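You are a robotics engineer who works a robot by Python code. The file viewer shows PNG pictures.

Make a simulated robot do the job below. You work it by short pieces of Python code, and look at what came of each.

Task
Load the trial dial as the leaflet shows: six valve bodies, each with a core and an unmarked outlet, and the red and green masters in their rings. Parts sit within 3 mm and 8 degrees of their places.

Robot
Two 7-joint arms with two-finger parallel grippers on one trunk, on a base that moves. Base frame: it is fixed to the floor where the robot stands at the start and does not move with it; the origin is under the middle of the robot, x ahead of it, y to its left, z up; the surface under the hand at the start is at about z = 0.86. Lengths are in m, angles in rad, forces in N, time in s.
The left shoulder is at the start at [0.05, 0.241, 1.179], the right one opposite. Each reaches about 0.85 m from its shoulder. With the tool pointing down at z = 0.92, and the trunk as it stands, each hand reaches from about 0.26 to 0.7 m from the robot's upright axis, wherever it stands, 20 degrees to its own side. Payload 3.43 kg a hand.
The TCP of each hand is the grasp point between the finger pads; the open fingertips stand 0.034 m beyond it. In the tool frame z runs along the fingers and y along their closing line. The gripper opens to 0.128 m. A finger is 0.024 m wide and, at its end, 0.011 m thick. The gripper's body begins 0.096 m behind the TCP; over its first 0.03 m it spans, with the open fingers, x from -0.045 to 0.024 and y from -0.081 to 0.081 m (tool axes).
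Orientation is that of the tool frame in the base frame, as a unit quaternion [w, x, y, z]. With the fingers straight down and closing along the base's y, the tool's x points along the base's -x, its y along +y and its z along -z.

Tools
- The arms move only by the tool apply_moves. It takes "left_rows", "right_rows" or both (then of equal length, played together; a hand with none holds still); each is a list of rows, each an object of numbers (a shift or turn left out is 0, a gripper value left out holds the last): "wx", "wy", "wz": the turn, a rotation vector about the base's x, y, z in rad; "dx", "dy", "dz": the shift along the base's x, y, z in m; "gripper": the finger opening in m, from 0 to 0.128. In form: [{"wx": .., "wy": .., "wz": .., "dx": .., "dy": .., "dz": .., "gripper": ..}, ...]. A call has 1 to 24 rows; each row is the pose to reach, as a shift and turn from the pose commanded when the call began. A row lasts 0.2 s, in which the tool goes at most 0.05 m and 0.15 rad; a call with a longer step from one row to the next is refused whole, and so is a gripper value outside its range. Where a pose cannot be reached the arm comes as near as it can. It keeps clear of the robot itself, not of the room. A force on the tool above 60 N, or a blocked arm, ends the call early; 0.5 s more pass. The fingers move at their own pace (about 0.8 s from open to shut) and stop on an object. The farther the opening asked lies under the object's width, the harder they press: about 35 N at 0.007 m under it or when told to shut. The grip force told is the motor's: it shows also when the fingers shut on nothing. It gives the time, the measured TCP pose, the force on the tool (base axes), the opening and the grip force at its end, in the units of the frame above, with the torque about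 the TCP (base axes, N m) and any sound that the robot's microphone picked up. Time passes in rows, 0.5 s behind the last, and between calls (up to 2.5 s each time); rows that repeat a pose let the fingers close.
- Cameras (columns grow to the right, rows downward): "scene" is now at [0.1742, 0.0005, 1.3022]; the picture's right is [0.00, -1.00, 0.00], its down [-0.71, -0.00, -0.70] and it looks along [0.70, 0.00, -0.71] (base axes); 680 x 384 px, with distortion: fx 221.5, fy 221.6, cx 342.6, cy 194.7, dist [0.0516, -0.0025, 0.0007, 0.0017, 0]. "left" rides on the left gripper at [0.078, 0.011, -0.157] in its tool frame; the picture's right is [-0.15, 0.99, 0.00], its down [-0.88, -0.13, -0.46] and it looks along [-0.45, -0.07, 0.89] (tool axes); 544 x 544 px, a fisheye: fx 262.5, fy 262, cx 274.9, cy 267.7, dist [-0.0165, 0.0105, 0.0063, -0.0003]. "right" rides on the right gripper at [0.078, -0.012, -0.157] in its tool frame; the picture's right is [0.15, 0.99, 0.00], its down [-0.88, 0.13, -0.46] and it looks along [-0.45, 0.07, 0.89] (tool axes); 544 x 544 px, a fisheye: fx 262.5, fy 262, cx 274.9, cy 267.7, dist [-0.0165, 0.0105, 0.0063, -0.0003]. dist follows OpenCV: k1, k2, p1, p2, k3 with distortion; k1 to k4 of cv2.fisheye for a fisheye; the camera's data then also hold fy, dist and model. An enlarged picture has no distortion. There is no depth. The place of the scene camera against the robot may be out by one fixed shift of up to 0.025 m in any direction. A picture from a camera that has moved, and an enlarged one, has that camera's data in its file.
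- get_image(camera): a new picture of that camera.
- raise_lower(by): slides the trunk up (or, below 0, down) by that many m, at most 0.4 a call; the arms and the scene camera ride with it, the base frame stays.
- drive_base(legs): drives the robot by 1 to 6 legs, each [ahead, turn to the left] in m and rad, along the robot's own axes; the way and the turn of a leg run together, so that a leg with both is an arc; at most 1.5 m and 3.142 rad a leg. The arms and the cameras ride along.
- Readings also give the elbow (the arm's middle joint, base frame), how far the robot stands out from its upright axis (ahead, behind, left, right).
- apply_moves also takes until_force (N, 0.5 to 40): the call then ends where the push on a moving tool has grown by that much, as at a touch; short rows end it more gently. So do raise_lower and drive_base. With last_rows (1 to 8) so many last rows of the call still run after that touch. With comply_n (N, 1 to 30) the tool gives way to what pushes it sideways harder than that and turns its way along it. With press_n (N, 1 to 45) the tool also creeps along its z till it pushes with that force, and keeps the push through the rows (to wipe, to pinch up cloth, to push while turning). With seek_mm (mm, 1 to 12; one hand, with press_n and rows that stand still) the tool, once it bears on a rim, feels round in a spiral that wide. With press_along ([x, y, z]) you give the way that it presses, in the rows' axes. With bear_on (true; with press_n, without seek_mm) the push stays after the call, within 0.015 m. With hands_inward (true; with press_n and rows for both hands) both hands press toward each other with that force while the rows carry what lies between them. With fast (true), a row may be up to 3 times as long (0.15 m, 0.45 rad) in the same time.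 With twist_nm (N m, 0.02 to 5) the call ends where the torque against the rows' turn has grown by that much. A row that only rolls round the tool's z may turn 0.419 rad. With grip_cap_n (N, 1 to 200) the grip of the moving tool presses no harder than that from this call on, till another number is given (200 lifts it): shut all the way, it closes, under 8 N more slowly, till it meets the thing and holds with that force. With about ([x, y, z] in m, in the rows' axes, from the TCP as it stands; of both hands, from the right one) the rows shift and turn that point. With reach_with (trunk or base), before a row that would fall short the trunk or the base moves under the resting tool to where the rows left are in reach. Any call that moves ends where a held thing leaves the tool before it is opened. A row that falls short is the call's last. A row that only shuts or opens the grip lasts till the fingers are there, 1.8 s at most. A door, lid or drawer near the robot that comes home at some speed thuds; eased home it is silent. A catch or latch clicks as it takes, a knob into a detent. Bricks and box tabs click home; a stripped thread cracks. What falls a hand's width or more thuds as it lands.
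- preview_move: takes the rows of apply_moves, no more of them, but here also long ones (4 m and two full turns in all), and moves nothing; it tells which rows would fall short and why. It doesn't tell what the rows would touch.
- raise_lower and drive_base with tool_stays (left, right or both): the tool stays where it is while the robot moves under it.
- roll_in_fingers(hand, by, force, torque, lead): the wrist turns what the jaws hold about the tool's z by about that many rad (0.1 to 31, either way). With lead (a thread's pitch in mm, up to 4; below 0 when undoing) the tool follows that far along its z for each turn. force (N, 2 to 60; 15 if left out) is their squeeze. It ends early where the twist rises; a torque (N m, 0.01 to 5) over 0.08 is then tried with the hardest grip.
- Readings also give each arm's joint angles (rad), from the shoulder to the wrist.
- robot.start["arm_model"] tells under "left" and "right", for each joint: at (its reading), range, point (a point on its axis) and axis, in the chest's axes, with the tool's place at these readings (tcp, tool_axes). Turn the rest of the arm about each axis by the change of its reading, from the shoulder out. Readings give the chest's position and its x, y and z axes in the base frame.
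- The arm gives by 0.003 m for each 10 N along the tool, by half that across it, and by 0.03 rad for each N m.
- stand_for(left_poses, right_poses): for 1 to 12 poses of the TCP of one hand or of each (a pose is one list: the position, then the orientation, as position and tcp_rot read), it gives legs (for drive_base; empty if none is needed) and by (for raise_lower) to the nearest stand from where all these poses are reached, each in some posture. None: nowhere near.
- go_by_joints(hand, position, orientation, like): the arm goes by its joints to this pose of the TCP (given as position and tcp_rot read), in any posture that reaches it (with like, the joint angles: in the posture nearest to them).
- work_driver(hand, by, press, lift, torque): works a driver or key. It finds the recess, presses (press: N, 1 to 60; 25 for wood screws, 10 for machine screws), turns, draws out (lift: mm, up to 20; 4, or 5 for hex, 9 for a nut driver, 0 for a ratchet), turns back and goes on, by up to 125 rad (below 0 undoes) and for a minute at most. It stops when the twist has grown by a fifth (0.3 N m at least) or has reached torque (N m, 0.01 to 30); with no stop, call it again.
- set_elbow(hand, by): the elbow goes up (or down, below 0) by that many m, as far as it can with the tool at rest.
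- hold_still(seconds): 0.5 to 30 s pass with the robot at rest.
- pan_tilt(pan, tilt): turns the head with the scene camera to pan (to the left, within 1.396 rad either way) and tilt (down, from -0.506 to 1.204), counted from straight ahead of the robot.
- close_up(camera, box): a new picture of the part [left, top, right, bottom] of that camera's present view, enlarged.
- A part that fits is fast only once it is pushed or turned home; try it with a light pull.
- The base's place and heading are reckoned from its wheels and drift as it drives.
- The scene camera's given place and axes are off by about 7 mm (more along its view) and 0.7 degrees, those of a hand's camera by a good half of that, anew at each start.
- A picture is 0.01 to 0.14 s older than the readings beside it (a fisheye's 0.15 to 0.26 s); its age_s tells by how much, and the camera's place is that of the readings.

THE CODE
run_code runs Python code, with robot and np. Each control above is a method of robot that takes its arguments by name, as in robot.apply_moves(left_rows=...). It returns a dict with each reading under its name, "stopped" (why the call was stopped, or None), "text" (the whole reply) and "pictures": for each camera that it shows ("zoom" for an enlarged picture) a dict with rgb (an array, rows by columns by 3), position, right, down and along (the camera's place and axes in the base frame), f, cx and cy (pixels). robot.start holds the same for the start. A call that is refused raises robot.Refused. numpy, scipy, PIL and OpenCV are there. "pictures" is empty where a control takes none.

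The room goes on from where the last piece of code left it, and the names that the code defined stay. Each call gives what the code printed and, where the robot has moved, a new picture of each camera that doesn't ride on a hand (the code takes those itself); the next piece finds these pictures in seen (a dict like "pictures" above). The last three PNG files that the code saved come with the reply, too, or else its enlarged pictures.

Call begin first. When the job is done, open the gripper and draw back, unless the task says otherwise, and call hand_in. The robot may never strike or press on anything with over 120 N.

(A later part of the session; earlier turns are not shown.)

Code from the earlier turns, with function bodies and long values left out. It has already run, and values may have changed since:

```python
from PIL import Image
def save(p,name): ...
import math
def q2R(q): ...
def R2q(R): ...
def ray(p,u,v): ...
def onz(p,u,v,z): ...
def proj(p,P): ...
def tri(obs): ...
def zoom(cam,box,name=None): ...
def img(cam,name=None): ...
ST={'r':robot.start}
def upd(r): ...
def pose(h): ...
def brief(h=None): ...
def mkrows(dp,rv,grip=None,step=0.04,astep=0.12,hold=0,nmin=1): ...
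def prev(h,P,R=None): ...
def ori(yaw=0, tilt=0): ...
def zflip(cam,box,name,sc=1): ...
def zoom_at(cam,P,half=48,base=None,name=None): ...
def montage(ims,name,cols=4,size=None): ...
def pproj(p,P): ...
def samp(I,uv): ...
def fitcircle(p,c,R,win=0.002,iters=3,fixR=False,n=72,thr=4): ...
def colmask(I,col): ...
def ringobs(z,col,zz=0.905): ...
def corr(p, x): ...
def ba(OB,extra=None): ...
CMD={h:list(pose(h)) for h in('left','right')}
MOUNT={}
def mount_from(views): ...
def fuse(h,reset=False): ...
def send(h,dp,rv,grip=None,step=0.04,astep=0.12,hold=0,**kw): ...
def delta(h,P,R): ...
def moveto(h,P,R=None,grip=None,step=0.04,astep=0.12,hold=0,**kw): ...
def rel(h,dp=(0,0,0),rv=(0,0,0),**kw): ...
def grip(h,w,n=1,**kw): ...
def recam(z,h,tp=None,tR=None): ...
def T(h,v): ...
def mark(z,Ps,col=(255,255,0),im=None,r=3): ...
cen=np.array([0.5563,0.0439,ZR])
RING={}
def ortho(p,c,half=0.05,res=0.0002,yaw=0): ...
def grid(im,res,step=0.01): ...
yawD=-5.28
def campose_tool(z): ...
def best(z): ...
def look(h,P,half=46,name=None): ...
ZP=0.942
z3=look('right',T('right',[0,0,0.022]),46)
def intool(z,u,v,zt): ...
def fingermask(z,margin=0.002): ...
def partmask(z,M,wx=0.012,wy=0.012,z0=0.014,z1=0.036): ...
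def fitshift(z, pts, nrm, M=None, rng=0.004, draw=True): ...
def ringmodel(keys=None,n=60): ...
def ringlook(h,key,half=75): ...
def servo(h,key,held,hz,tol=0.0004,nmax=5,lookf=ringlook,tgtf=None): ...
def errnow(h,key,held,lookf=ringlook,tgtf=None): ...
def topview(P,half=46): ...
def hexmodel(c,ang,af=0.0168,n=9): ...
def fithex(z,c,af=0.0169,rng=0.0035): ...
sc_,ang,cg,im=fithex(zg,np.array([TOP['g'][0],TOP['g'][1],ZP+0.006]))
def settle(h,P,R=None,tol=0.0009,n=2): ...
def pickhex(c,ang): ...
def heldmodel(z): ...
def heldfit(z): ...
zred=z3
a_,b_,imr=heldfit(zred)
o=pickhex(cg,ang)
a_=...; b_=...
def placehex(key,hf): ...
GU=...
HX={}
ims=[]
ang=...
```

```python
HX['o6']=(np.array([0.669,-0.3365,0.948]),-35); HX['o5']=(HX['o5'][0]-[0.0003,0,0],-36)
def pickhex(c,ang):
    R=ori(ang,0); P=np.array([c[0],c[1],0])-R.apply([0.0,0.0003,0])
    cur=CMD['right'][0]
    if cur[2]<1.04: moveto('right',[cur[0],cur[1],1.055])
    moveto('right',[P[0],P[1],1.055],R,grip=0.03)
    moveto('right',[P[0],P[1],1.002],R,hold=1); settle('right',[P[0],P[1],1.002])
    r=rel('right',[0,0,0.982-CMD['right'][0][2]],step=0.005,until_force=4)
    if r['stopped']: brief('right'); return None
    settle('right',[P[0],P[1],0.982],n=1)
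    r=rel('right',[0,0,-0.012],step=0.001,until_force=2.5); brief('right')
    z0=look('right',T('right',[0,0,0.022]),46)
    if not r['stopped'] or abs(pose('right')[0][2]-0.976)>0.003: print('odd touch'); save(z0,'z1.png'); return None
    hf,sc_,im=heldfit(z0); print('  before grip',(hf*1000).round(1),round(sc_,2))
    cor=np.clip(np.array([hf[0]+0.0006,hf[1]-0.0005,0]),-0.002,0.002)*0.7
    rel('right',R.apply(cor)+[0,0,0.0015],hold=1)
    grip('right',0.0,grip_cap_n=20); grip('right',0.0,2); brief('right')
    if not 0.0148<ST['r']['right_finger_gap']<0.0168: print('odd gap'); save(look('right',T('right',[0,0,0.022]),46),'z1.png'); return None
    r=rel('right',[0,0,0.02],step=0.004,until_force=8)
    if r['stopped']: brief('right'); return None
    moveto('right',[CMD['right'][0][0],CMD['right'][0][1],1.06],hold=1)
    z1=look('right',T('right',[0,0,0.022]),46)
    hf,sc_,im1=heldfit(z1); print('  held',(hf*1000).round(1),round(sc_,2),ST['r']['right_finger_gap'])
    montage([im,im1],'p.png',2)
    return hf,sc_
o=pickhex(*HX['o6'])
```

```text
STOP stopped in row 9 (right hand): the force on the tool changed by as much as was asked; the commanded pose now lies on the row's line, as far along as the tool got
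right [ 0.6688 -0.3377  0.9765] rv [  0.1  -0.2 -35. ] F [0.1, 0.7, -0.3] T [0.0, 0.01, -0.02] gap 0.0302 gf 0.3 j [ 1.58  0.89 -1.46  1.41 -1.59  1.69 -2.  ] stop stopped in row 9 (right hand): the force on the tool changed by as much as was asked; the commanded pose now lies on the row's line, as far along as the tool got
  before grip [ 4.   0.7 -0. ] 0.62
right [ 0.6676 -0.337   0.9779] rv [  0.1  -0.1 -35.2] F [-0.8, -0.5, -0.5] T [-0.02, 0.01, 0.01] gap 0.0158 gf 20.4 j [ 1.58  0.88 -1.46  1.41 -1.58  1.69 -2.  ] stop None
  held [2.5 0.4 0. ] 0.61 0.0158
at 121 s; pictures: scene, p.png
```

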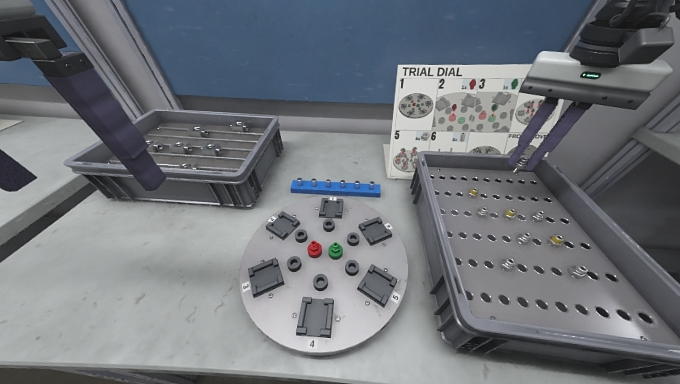

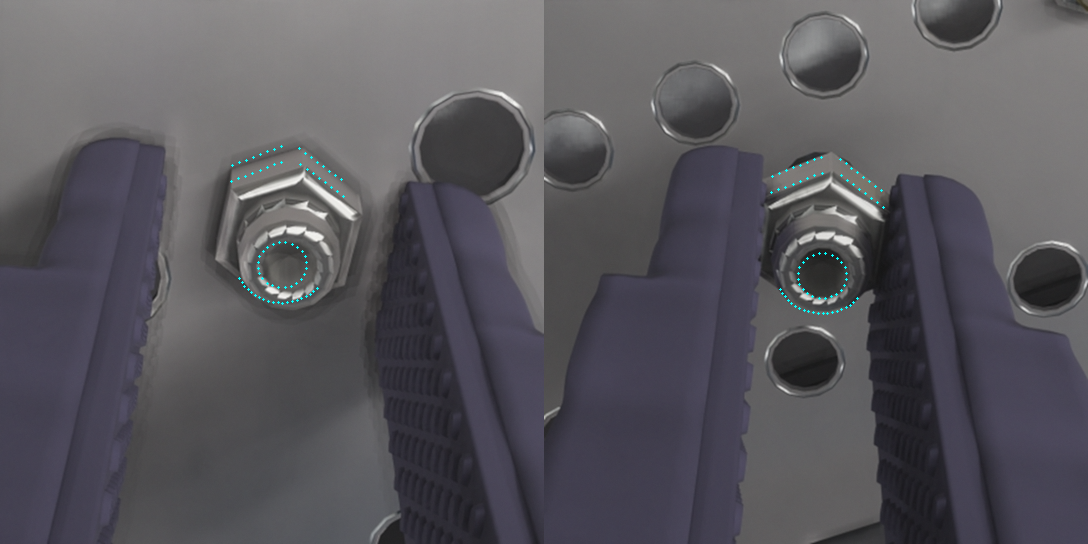

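```python
print(placehex(1,o[0]))
```

```text
servo [-0.   0.9  0. ] 0.79 160 err [ 0.7  -0.43 -0.43]
  servo [0.6 0.1 0. ] 0.77 163 err [ 0.26  0.11 -0.88]
STOP stopped in row 9 (right hand): the force on the tool changed by as much as was asked; the commanded pose now lies on the row's line, as far along as the tool got
right [0.6231 0.0382 0.9547] rv [-0.2 -0.1 -5. ] F [-0.6, -0.5, 0.7] T [-0.03, 0.01, -0.01] gap 0.0158 gf 20.2 j [ 1.59  0.04 -1.55  1.25 -1.57  1.6  -1.84] stop stopped in row 9 (right hand): the force on the tool changed by as much as was asked; the commanded pose now lies on the row's line, as far along as the tool got
  err [-1.070e+00  1.000e-02 -1.088e+01] d [-1.2  0.3  0. ] 0.79 149
False
at 127 s; pictures: scene, m.png
```

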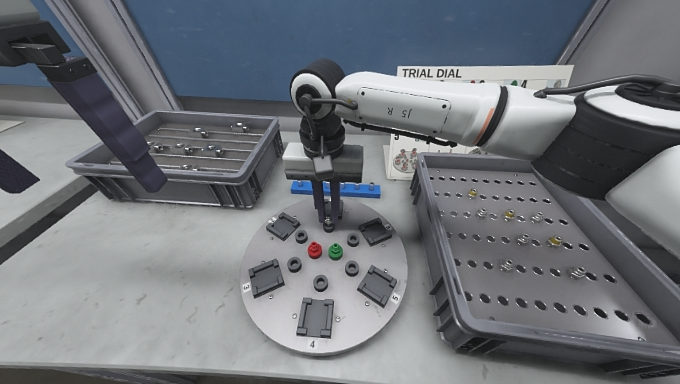

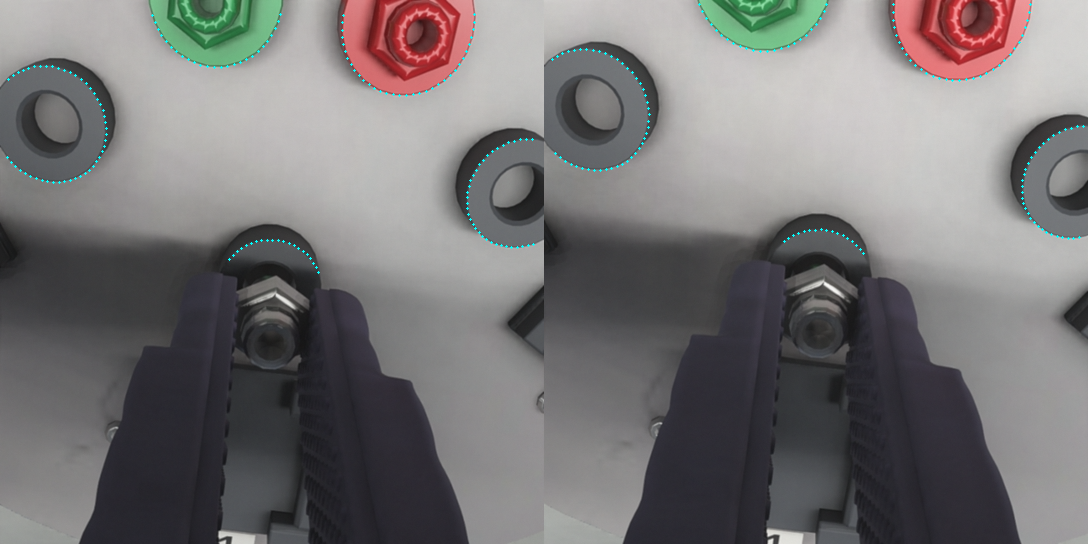

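```python
z0=look('right',T('right',[0,0,0.022]),46); hf,sc_,imh=heldfit(z0); print(hf,sc_)
held=np.array([o[0][0]+0.0003,o[0][1]-0.0002,0.0352])
rel('right',[-0.0013,0,0.0015],hold=1)
e,im=errnow('right',1,held)
z1=look('right',T('right',[0,0,0.03]),46)
sc=img('scene'); u,v=proj(sc,RING[1]+[0,0,0.01])[0]; z4=zoom('scene',[u-50,v-30,u+50,v+30])
montage([imh,z1,z4],'m.png',2)
```

```text
[ 2.44308211e-03  3.88978766e-04 -6.73241878e-06] 0.5955221652984619
  err [ -1.5    0.06 -12.09] d [-0.8  0.8  0. ] 0.78 152
at 128 s; pictures: scene, m.png
```

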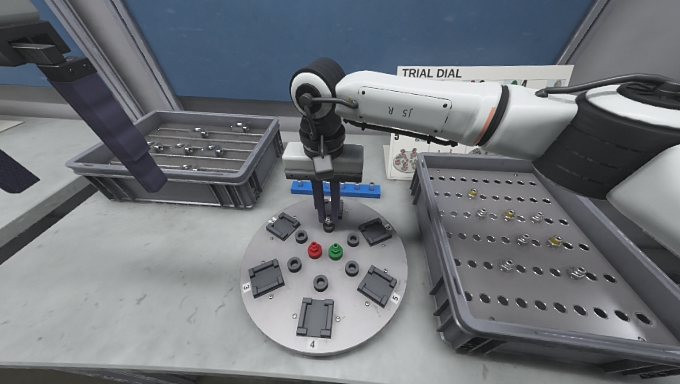

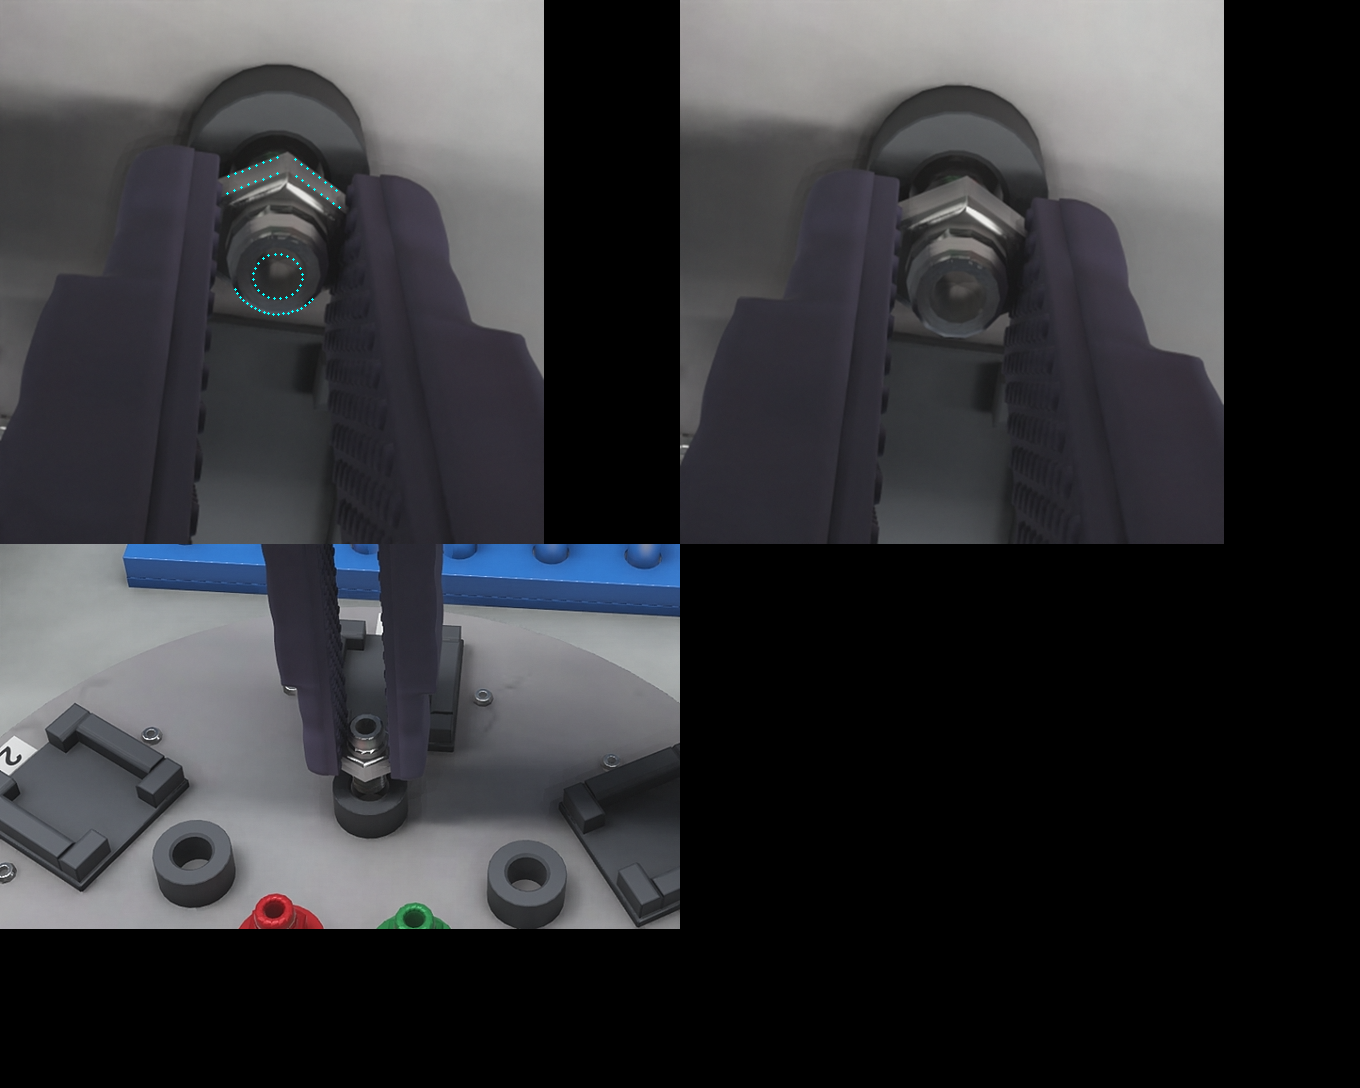

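```python
def insert(h,key,held,lookf=ringlook,tgtf=None,ztol=0.002,tries=5,uf=3,tol=0.0006):
    ims=[]
    for i in range(tries):
        e,im=errnow(h,key,held,lookf,tgtf)
        for j in range(4):
            if np.linalg.norm(e[:2])<tol or -e[2]<0.008: break
            rel(h,[e[0],e[1],0],hold=1); e,im=errnow(h,key,held,lookf,tgtf)
        r=rel(h,[0,0,max(e[2]-0.006,-0.024)],step=0.001,until_force=uf); brief(h)
        e,im=errnow(h,key,held,lookf,tgtf); ims.append(im)
        if r['stopped'] and abs(e[2])<ztol: return True,ims
        if r['stopped']: rel(h,[e[0],e[1],0.002],hold=1)
    return False,ims
def finishhex(key,held):
    ok,ims=insert('right',key,held)
    if ok:
        grip('right',0.027); grip('right',0.027)
        rel('right',[0,0,0.035],step=0.01)
        ims.append(look('right',RING[key],46))
    montage(ims[-2:],'m.png',2); return ok
def placehex(key,hf):
    held=np.array([hf[0]+0.0003,hf[1]-0.0002,0.0352]); R=ori(yawD,0)
    tgt=RING[key]-R.apply(held)
    moveto('right',[tgt[0],min(tgt[1],-0.08),1.06],R)
    moveto('right',tgt+[0,0,0.05],R); moveto('right',tgt+[0,0,0.020],R)
    rel('right',[0,0,-0.004],step=0.001,until_force=3)
    return finishhex(key,held)
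print(finishhex(1,held))
```

```text
err [ -1.5    0.06 -12.09] d [-0.8  0.8  0. ] 0.79 152
  err [ -0.71   0.12 -12.63] d [-1.3  1.7  0. ] 0.77 149
  err [  1.21   0.13 -12.52] d [-0.5  0.7  0. ] 0.78 152
  err [  1.35   0.29 -12.58] d [-0.6  0.6  0. ] 0.78 151
  err [ -0.56  -0.36 -12.67] d [0.6 1.  0. ] 0.79 153
STOP stopped in row 16 (right hand): the force on the tool changed by as much as was asked; the commanded pose now lies on the row's line, as far along as the tool got
right [0.6224 0.0373 0.9447] rv [-0.2 -0.1 -5. ] F [0.5, 0.1, 0.7] T [0.01, 0.01, -0.01] gap 0.0158 gf 20.9 j [ 1.57  0.04 -1.56  1.26 -1.58  1.59 -1.84] stop stopped in row 16 (right hand): the force on the tool changed by as much as was asked; the commanded pose now lies on the row's line, as far along as the tool got
  err [-0.54  0.2  -0.7 ] d [-0.8  0.1  0. ] 0.78 121
True
at 136 s; pictures: scene, m.png
```

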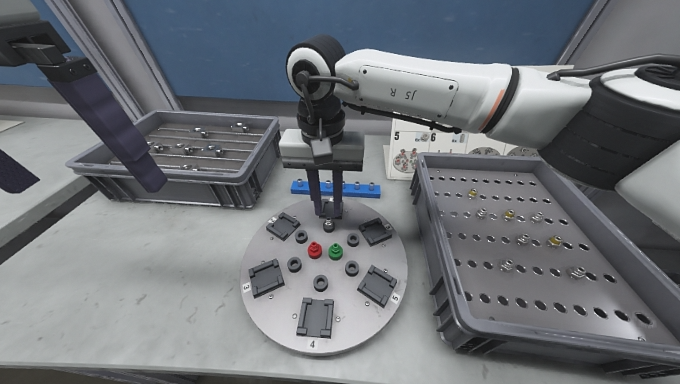

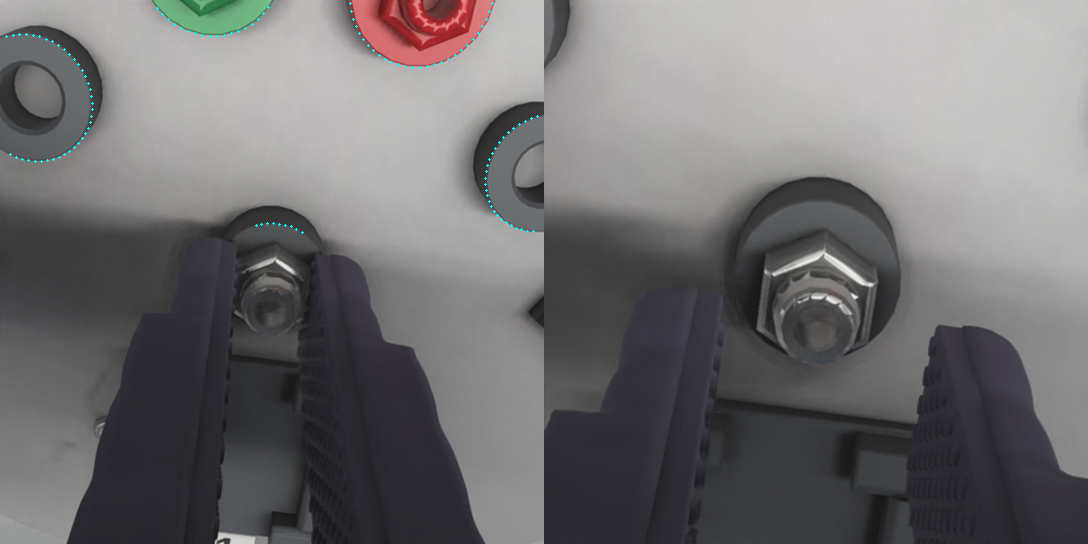

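```python
def dohex(k,key):
    o=pickhex(*HX[k])
    if o is None or o[1]<0.5: print('check pick'); return False
    return placehex(key,o[0])
print(dohex('o5',2))
```

```text
STOP stopped in row 10 (right hand): the force on the tool changed by as much as was asked; the commanded pose now lies on the row's line, as far along as the tool got
right [ 0.616  -0.2765  0.9756] rv [  0.    0.  -36.3] F [-0.4, -0.7, -0.1] T [0.0, -0.02, 0.0] gap 0.03 gf 0.0 j [ 1.58  0.92 -1.47  1.72 -1.55  1.68 -1.71] stop stopped in row 10 (right hand): the force on the tool changed by as much as was asked; the commanded pose now lies on the row's line, as far along as the tool got
  before grip [-2.3  0.1  0. ] 0.72
right [ 0.6146 -0.277   0.9775] rv [  0.    0.  -36.3] F [-0.1, -0.7, -1.0] T [0.0, 0.0, 0.03] gap 0.0161 gf 20.5 j [ 1.58  0.92 -1.47  1.72 -1.55  1.68 -1.71] stop None
  held [-0.7  0.2 -0. ] 0.62 0.0161
  err [ -0.51  -0.32 -16.11] d [-0.7 -0.5  0. ] 0.68 147
STOP stopped in row 10 (right hand): the force on the tool changed by as much as was asked; the commanded pose now lies on the row's line, as far along as the tool got
right [0.5919 0.0959 0.9545] rv [ 0.  -0.1 -5. ] F [-0.3, -0.6, -0.3] T [0.01, 0.01, 0.0] gap 0.0161 gf 20.3 j [ 1.6  -0.11 -1.57  1.2  -1.54  1.58 -1.75] stop stopped in row 10 (right hand): the force on the tool changed by as much as was asked; the commanded pose now lies on the row's line, as far along as the tool got
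  err [ -0.32  -0.1  -10.15] d [-0.6 -0.6  0. ] 0.71 134
  err [ -0.33  -0.14 -11.81] d [-0.7 -0.5  0. ] 0.67 136
STOP stopped in row 15 (right hand): the force on the tool changed by as much as was asked; the commanded pose now lies on the row's line, as far along as the tool got
right [0.5921 0.0964 0.9444] rv [ 0.  -0.1 -5. ] F [-0.4, -0.1, 0.3] T [-0.03, 0.0, -0.03] gap 0.0161 gf 20.3 j [ 1.58 -0.11 -1.58  1.2  -1.55  1.56 -1.74] stop stopped in row 15 (right hand): the force on the tool changed by as much as was asked; the commanded pose now lies on the row's line, as far along as the tool got
  err [-0.14 -0.21 -0.67] d [-0.8 -0.2  0. ] 0.73 106
True
at 163 s; pictures: scene, p.png, m.png
```

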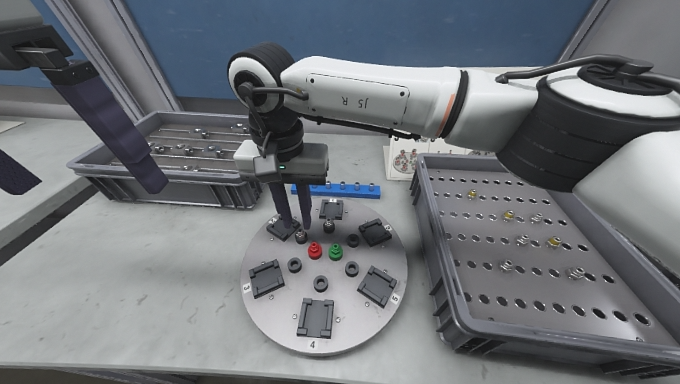

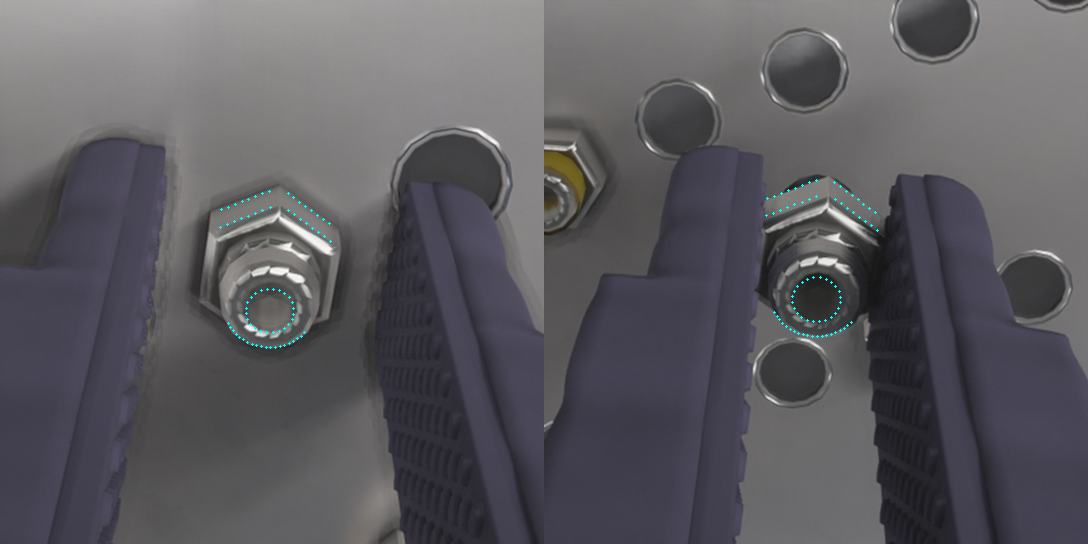

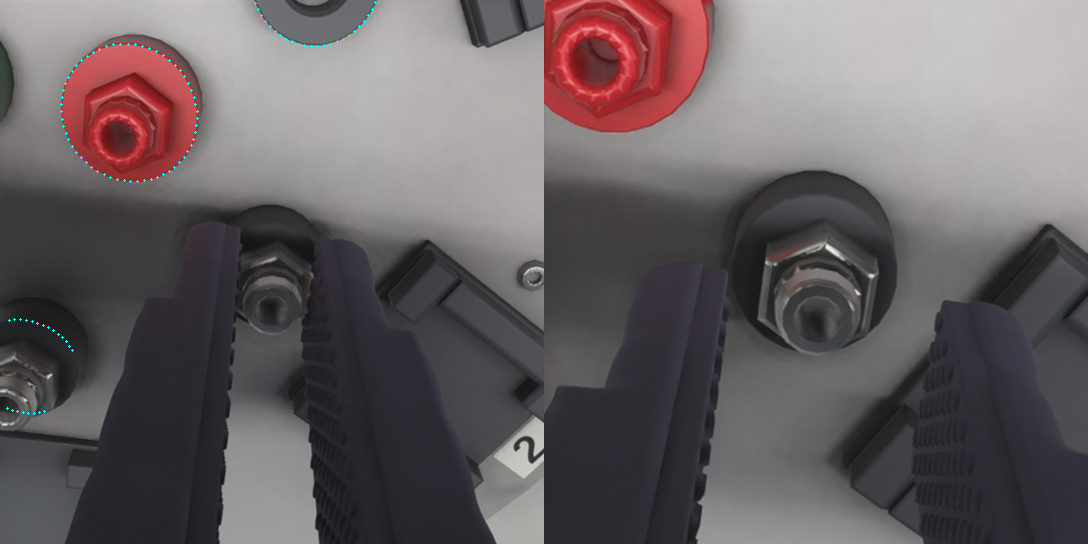

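```python
def placehex(key,hf):
    held=np.array([hf[0]-0.0002,hf[1]-0.0002,0.0352]); R=ori(yawD,0)
    tgt=RING[key]-R.apply(held)
    moveto('right',[tgt[0],min(tgt[1],-0.08),1.06],R)
    moveto('right',tgt+[0,0,0.05],R); moveto('right',tgt+[0,0,0.020],R)
    rel('right',[0,0,-0.004],step=0.001,until_force=3)
    return finishhex(key,held)
ok=dohex('o4',6); print(ok); a=np.array(Image.open('m.png'))
if ok:
    ok=dohex('o3',3); print(ok); montage([a,np.array(Image.open('m.png'))],'m.png',1)
```

```text
STOP stopped in row 8 (right hand): the force on the tool changed by as much as was asked; the commanded pose now lies on the row's line, as far along as the tool got
right [ 0.6061 -0.3779  0.9757] rv [  0.    0.1 -28. ] F [-0.5, 0.5, 0.3] T [-0.02, -0.02, 0.02] gap 0.0298 gf 0.2 j [ 1.57  1.13 -1.47  1.67 -1.56  1.67 -2.12] stop stopped in row 8 (right hand): the force on the tool changed by as much as was asked; the commanded pose now lies on the row's line, as far along as the tool got
  before grip [-0.4 -0.8 -0. ] 0.71
right [ 0.6042 -0.3785  0.9786] rv [ -0.1   0.1 -28. ] F [0.3, 0.2, 0.4] T [-0.01, 0.02, 0.01] gap 0.016 gf 20.4 j [ 1.57  1.13 -1.47  1.67 -1.56  1.67 -2.12] stop None
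  held [-0.1  0.3 -0. ] 0.59 0.016
  err [ -0.07   1.1  -15.21] d [ 0.3 -0.3  0. ] 0.78 125
  err [ -0.54   0.54 -15.4 ] d [-0.2  1.6  0. ] 0.77 121
  err [  0.5   -0.69 -15.  ] d [0.9 0.2 0. ] 0.77 121
  err [ -0.05  -0.79 -15.16] d [0.5 0.1 0. ] 0.77 122
  err [-1.000e-02 -6.000e-02 -1.598e+01] d [-0.5  0.4  0. ] 0.77 121
STOP stopped in row 19 (right hand): the force on the tool changed by as much as was asked; the commanded pose now lies on the row's line, as far along as the tool got
right [ 0.5819 -0.0141  0.9447] rv [ 0.2  0.1 -5.5] F [-0.2, 0.3, 1.0] T [-0.01, -0.01, 0.01] gap 0.016 gf 21.1 j [ 1.59  0.26 -1.59  1.6  -1.55  1.56 -1.71] stop stopped in row 19 (right hand): the force on the tool changed by as much as was asked; the commanded pose now lies on the row's line, as far along as the tool got
  err [ 0.81  0.73 -0.86] d [-0.2  1.2  0. ] 0.8 101
True
STOP stopped in row 9 (right hand): the force on the tool changed by as much as was asked; the commanded pose now lies on the row's line, as far along as the tool got
right [ 0.5523 -0.3204  0.9758] rv [ -0.2  -0.3 -24.8] F [0.0, -0.3, 0.5] T [0.01, 0.0, 0.02] gap 0.0303 gf 0.0 j [ 1.6   1.17 -1.5   1.96 -1.53  1.66 -1.91] stop stopped in row 9 (right hand): the force on the tool changed by as much as was asked; the commanded pose now lies on the row's line, as far along as the tool got
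  before grip [-2.1 -0.7  0. ] 0.7
right [ 0.5529 -0.3233  0.9772] rv [ -0.2  -0.3 -24.8] F [0.0, -0.5, 0.0] T [-0.01, 0.03, 0.0] gap 0.0161 gf 20.5 j [ 1.6   1.17 -1.5   1.96 -1.52  1.66 -1.92] stop None
  held [-1.   0.6  0. ] 0.62 0.0161
  err [ -1.16  -0.33 -16.45] d [-0.3 -0.5  0. ] 0.65 117
  err [ -0.14  -0.52 -16.4 ] d [-0.8 -0.   0. ] 0.66 108
STOP stopped in row 18 (right hand): the force on the tool changed by as much as was asked; the commanded pose now lies on the row's line, as far along as the tool got
right [0.5287 0.1025 0.9436] rv [ 0.   0.3 -5.4] F [-0.4, 0.2, -0.8] T [-0.03, -0.01, 0.02] gap 0.0161 gf 20.1 j [ 1.6  -0.08 -1.6   1.45 -1.54  1.54 -1.52] stop stopped in row 18 (right hand): the force on the tool changed by as much as was asked; the commanded pose now lies on the row's line, as far along as the tool got
  err [-0.1  -0.92 -0.34] d [-0.3 -0.7  0. ] 0.74 72
True
at 214 s; pictures: scene, p.png, m.png
```

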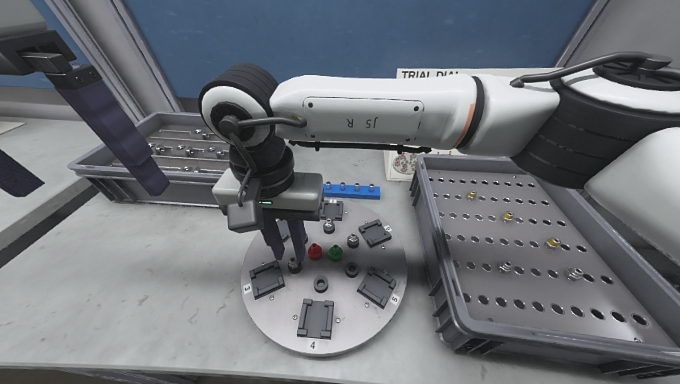

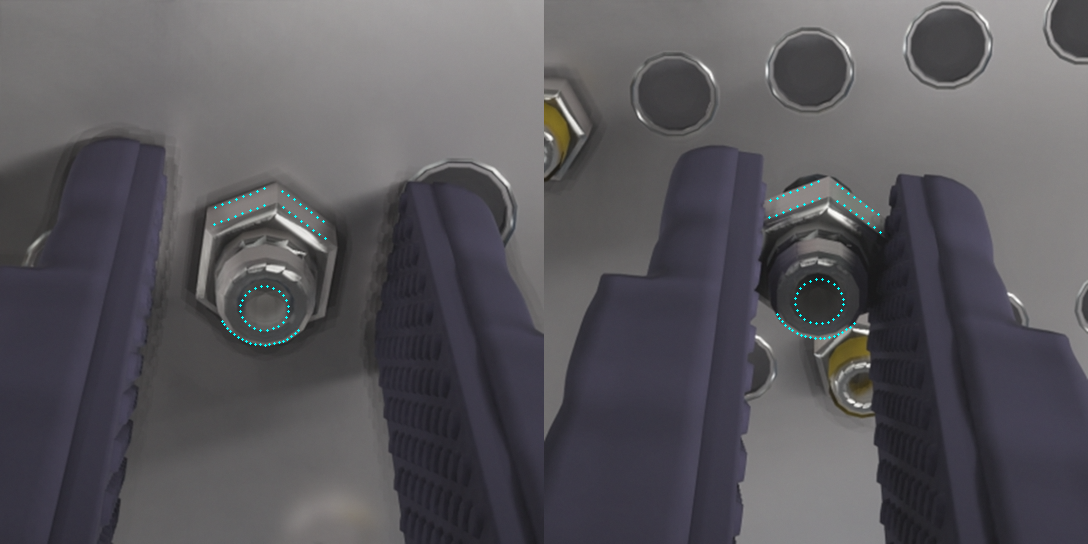

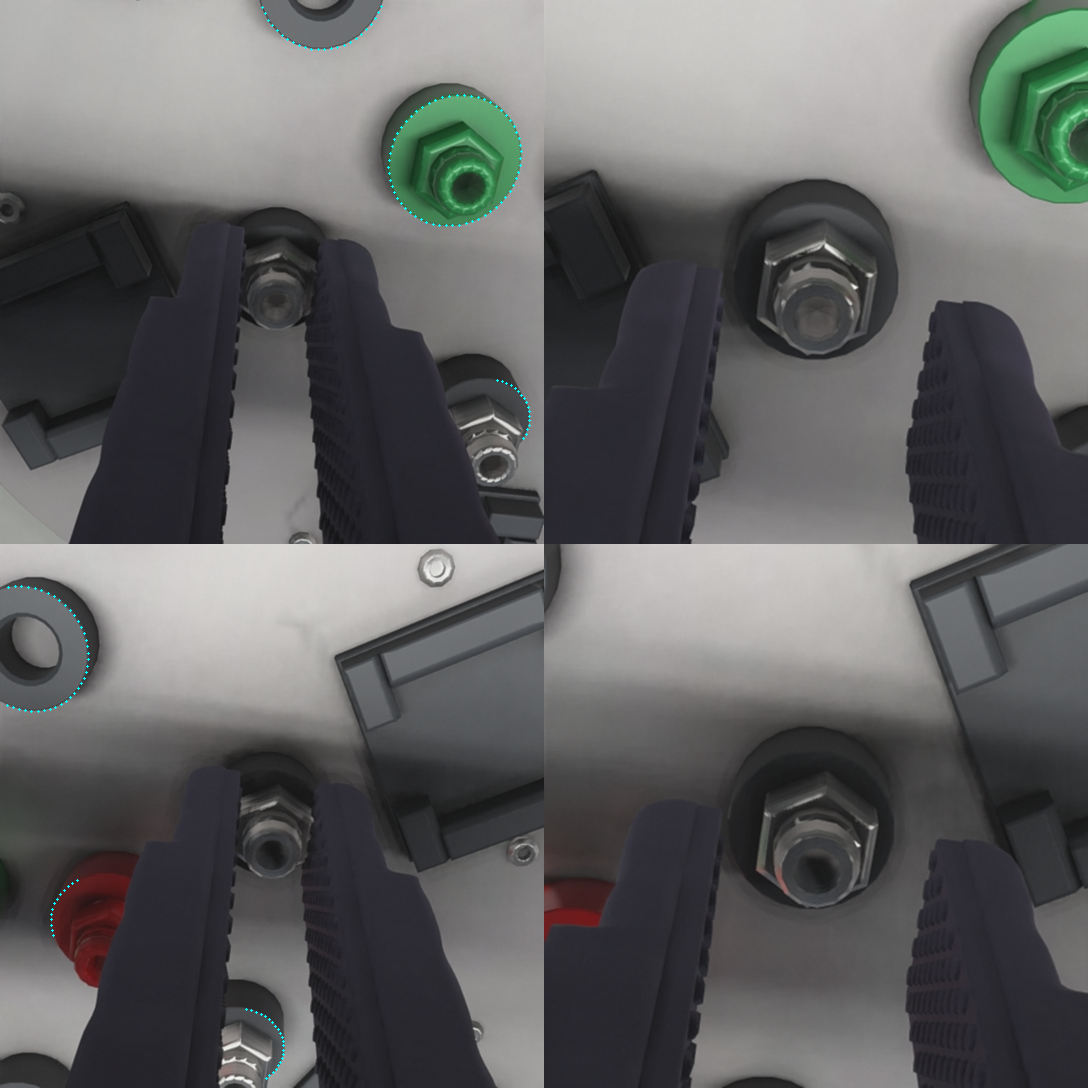

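```python
ok=dohex('o1',4); print(ok); a=np.array(Image.open('m.png'))
if ok:
    ok=dohex('o2',5); print(ok); montage([a,np.array(Image.open('m.png'))],'m.png',1)
```

```text
STOP stopped in row 9 (right hand): the force on the tool changed by as much as was asked; the commanded pose now lies on the row's line, as far along as the tool got
right [ 0.4915 -0.3645  0.9755] rv [  0.   -0.1 -13.8] F [0.1, 0.4, 0.1] T [-0.01, 0.01, -0.01] gap 0.0301 gf 0.0 j [ 1.51  1.43 -1.39  2.14 -1.52  1.67 -2.18] stop stopped in row 9 (right hand): the force on the tool changed by as much as was asked; the commanded pose now lies on the row's line, as far along as the tool got
  before grip [-0.9 -0.1  0. ] 0.65
right [ 0.4904 -0.3659  0.9767] rv [  0.   -0.1 -13.8] F [-0.4, 0.4, 0.6] T [0.0, 0.0, 0.0] gap 0.0161 gf 20.4 j [ 1.51  1.43 -1.39  2.14 -1.51  1.68 -2.19] stop None
  held [-0.1  0.4  0. ] 0.65 0.0161
  err [ -0.13  -1.53 -16.21] d [ 0.6 -1.1  0. ] 0.59 90
  err [-8.700e-01 -1.000e-02 -1.623e+01] d [-0.4 -0.4  0. ] 0.54 82
  err [  0.83   1.15 -17.09] d [ 0.6 -0.2  0. ] 0.52 83
  err [ -0.38  -0.36 -16.97] d [-0.2 -0.4  0. ] 0.57 84
STOP stopped in row 18 (right hand): the force on the tool changed by as much as was asked; the commanded pose now lies on the row's line, as far along as the tool got
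right [0.4927 0.0492 0.9433] rv [ 0.1  0.  -5.6] F [0.5, 0.3, 0.7] T [0.0, 0.0, 0.01] gap 0.0161 gf 20.2 j [ 1.6   0.09 -1.6   1.76 -1.55  1.54 -1.38] stop stopped in row 18 (right hand): the force on the tool changed by as much as was asked; the commanded pose now lies on the row's line, as far along as the tool got
  err [-0.94 -0.57  0.48] d [-0.2 -0.4  0. ] 0.58 62
True
STOP stopped in row 10 (right hand): the force on the tool changed by as much as was asked; the commanded pose now lies on the row's line, as far along as the tool got
right [ 0.5021 -0.2648  0.9766] rv [ -0.3   0.1 -22.1] F [0.8, -0.6, 0.8] T [0.02, 0.0, 0.0] gap 0.03 gf 0.1 j [ 1.55  1.13 -1.42  2.18 -1.51  1.68 -1.7 ] stop stopped in row 10 (right hand): the force on the tool changed by as much as was asked; the commanded pose now lies on the row's line, as far along as the tool got
  before grip [-1.3 -0.5  0. ] 0.7
right [ 0.502  -0.2645  0.9776] rv [ -0.2   0.1 -22. ] F [-0.9, -0.2, 0.5] T [0.02, 0.02, 0.01] gap 0.0158 gf 20.4 j [ 1.55  1.13 -1.42  2.18 -1.5   1.69 -1.7 ] stop None
  held [-0.4  0.5 -0. ] 0.59 0.0158
  err [  0.14  -0.74 -15.23] d [-1.3 -0.   0. ] 0.68 85
  err [  1.57  -0.56 -15.55] d [ 2.3 -1.1  0. ] 0.63 93
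  err [  0.21   0.37 -14.81] d [ 2. -0.  0.] 0.65 94
STOP stopped in row 19 (right hand): the force on the tool changed by as much as was asked; the commanded pose now lies on the row's line, as far along as the tool got
right [ 0.5198 -0.0113  0.9447] rv [ 0.2  0.  -5.2] F [0.4, -0.4, 0.6] T [-0.05, -0.01, -0.01] gap 0.0158 gf 20.6 j [ 1.59  0.29 -1.6   1.83 -1.56  1.54 -1.51] stop stopped in row 19 (right hand): the force on the tool changed by as much as was asked; the commanded pose now lies on the row's line, as far along as the tool got
  err [-0.87  1.17 -0.78] d [ 0.6 -0.   0. ] 0.68 73
True
at 266 s; pictures: scene, p.png, m.png
```

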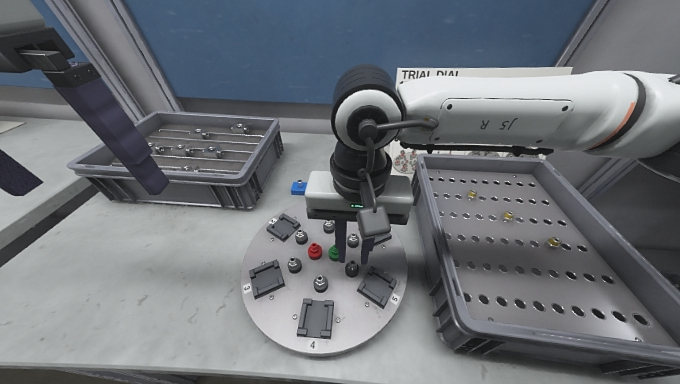

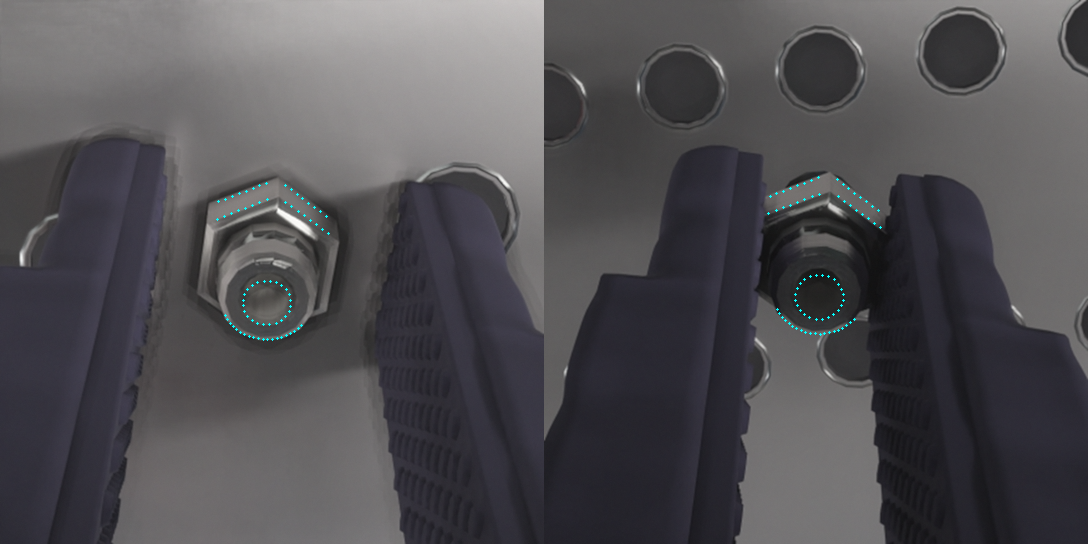

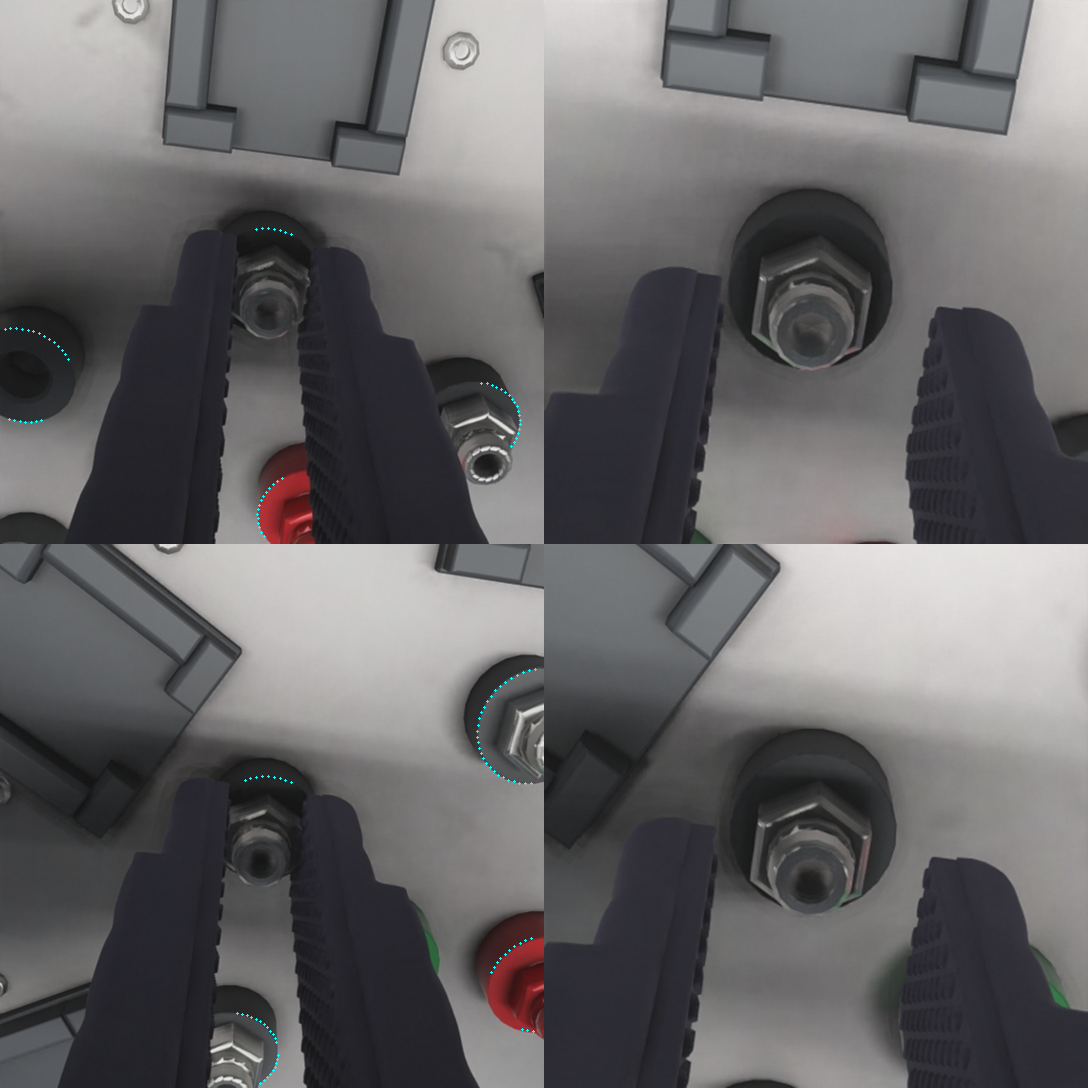

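```python
aD=math.radians(yawD)
def er(k): a=aD+math.radians(60*(k-1)); return np.array([math.cos(a),math.sin(a),0])
def et(k): e=er(k); return np.array([-e[1],e[0],0])
N4=cen+0.125*er(4); N4[2]=0.9
moveto('right',[0.52,-0.01,1.0],grip=0.11)
NV=[]
for P,y in [([0.508,0.06,1.0],yawD),([0.44,0.055,0.99],yawD),([0.45,0.04,0.99],yawD+60)]:
    moveto('right',P,ori(y,0),hold=1); NV.append(look('right',N4,52))
    if len(NV)==1: zall=look('right',cen-[0.03,0,0],150)
brief('right')
montage(NV+[zall],'m.png',2)
im,_=ortho(NV[0],N4,0.04,0.0001,yawD); Image.fromarray(grid(im,0.0001,0.005)).save('o.png')
```

```text
right [0.4523 0.039  0.9903] rv [ 0.1  0.  55. ] F [0.5, 0.0, -0.7] T [-0.03, 0.01, 0.0] gap 0.1106 gf 0.1 j [ 1.63  0.11 -1.48  1.9  -1.48  1.64 -2.31] stop None
at 271 s; pictures: scene, m.png, o.png
```

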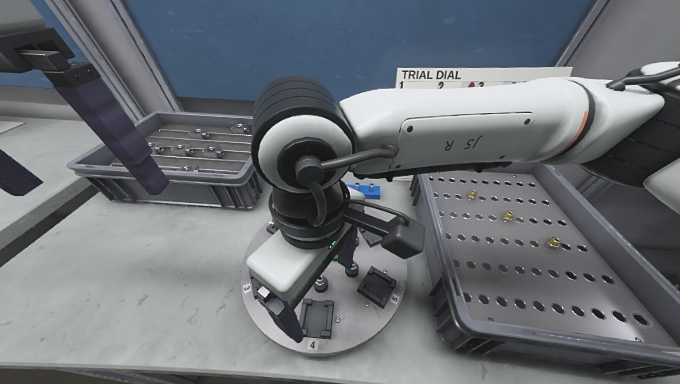

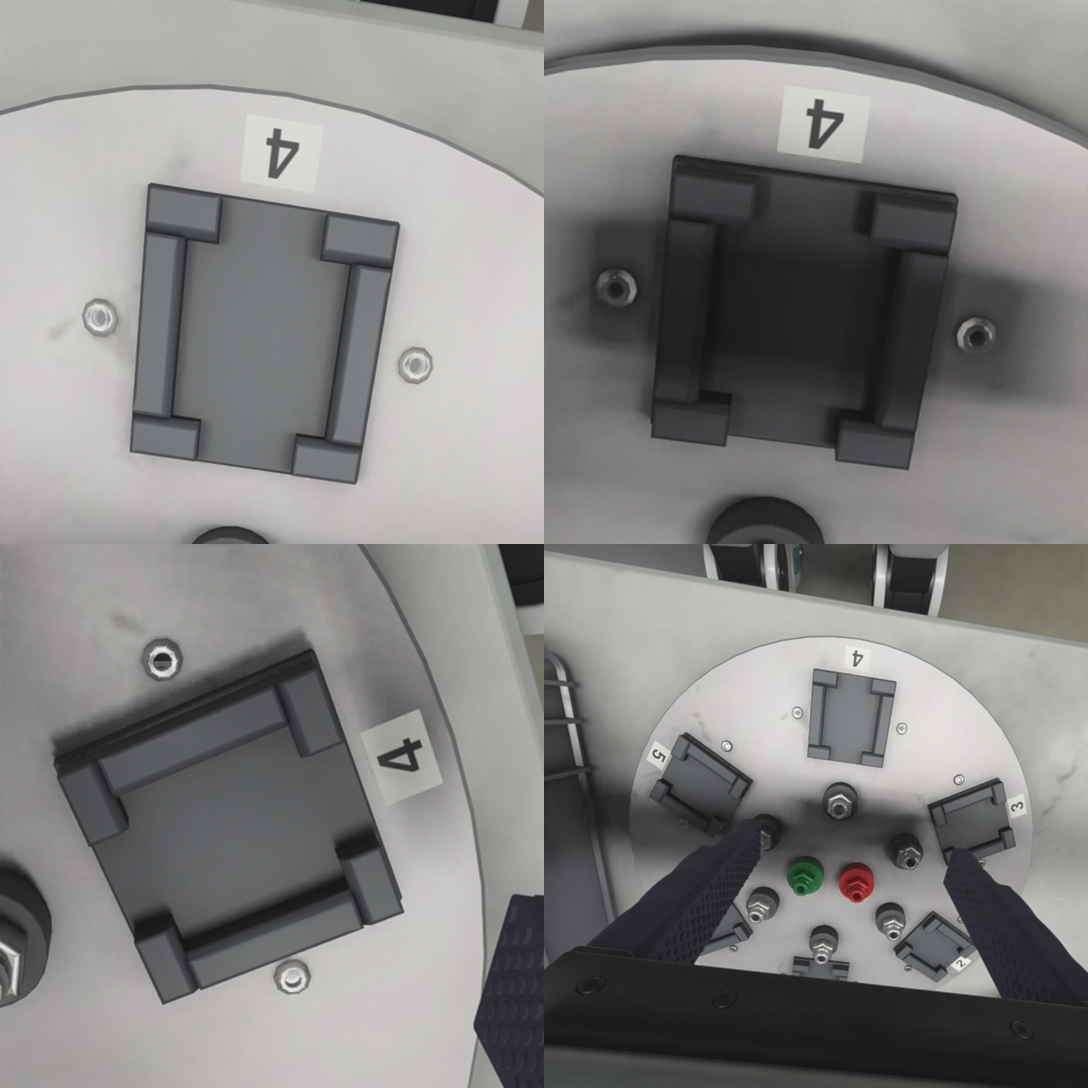

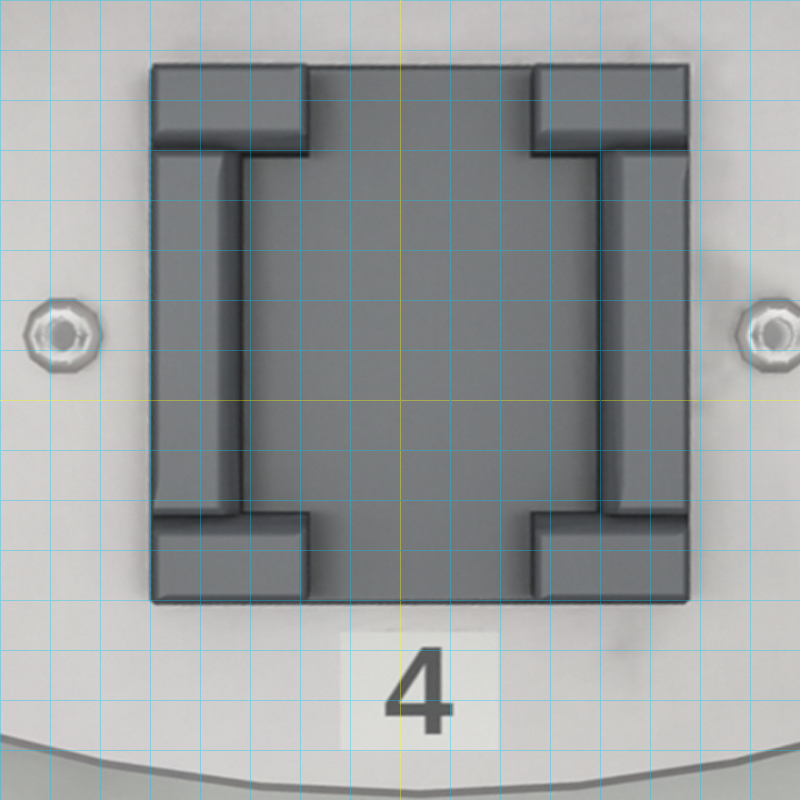

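```python
A,B,C=NV
for n,a,b,c in [('top corner in/-y',(131,451),(651-544,436),(163,1004-544)),('top corner in/+y',(356,484),(909-544,469),None),('top in2',(196,460),(725-544,446),None),('label',(246,115),(785-544,86),None),('label2',(317,193),(863-544,163),None),('screw',(100,317),(616-544,289),None),('floor corner',(148,184),(675-544,156),None)]:
    X,e=tri([(A,*a),(B,*b)]); print(n,X.round(4),np.round(e,4))
z=zall
d,sc_,n,im=fitshift(z,*ringmodel(),fingermask(z)); print('rings shift',d,sc_)
def sqmodel(c,e1,half,n=12,frac=0.9):
    e2=np.array([-e1[1],e1[0],0]);P=[];N=[]
    for nn,tt in((e1,e2),(-e1,e2),(e2,e1),(-e2,e1)):
        for s_ in np.linspace(-frac,frac,n): P.append(c+nn*half+tt*s_*half);N.append(nn)
    return np.array(P),np.array(N)
for k in (3,4,5):
    c=cen+d+0.1185*er(k); c[2]=0.904
    d2,sc_,n,im2=fitshift(z,*sqmodel(c,er(k),0.0266),fingermask(z)); v=c+d2-cen-d
    print(k,'rad',v@er(k),'tan',v@et(k),sc_)
```

```text
top corner in/-y [0.4619 0.0246 0.9047] [0.0001 0.0001]
top corner in/+y [0.4668 0.077  0.9048] [0.0002 0.0002]
top in2 [0.4631 0.0396 0.9054] [0.0001 0.0001]
label [0.3954 0.0488 0.8936] [0.0004 0.0004]
label2 [0.4087 0.0644 0.8934] [0.0001 0.0001]
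screw [0.4348 0.0169 0.8951] [0.0001 0.0001]
floor corner [0.4087 0.0284 0.8947] [0.0005 0.0005]
rings shift [-0.0001 -0.0022  0.    ] 0.466522753238678
3 rad 0.11954239482737343 tan -0.0018009478126434259 0.5534283518791199
4 rad 0.11870835367702146 tan -8.117108642633676e-05 0.7656498551368713
5 rad 0.11892657530911929 tan -0.003373134077627177 0.5040714144706726
at 271 s; pictures: none, as the robot has not moved
```

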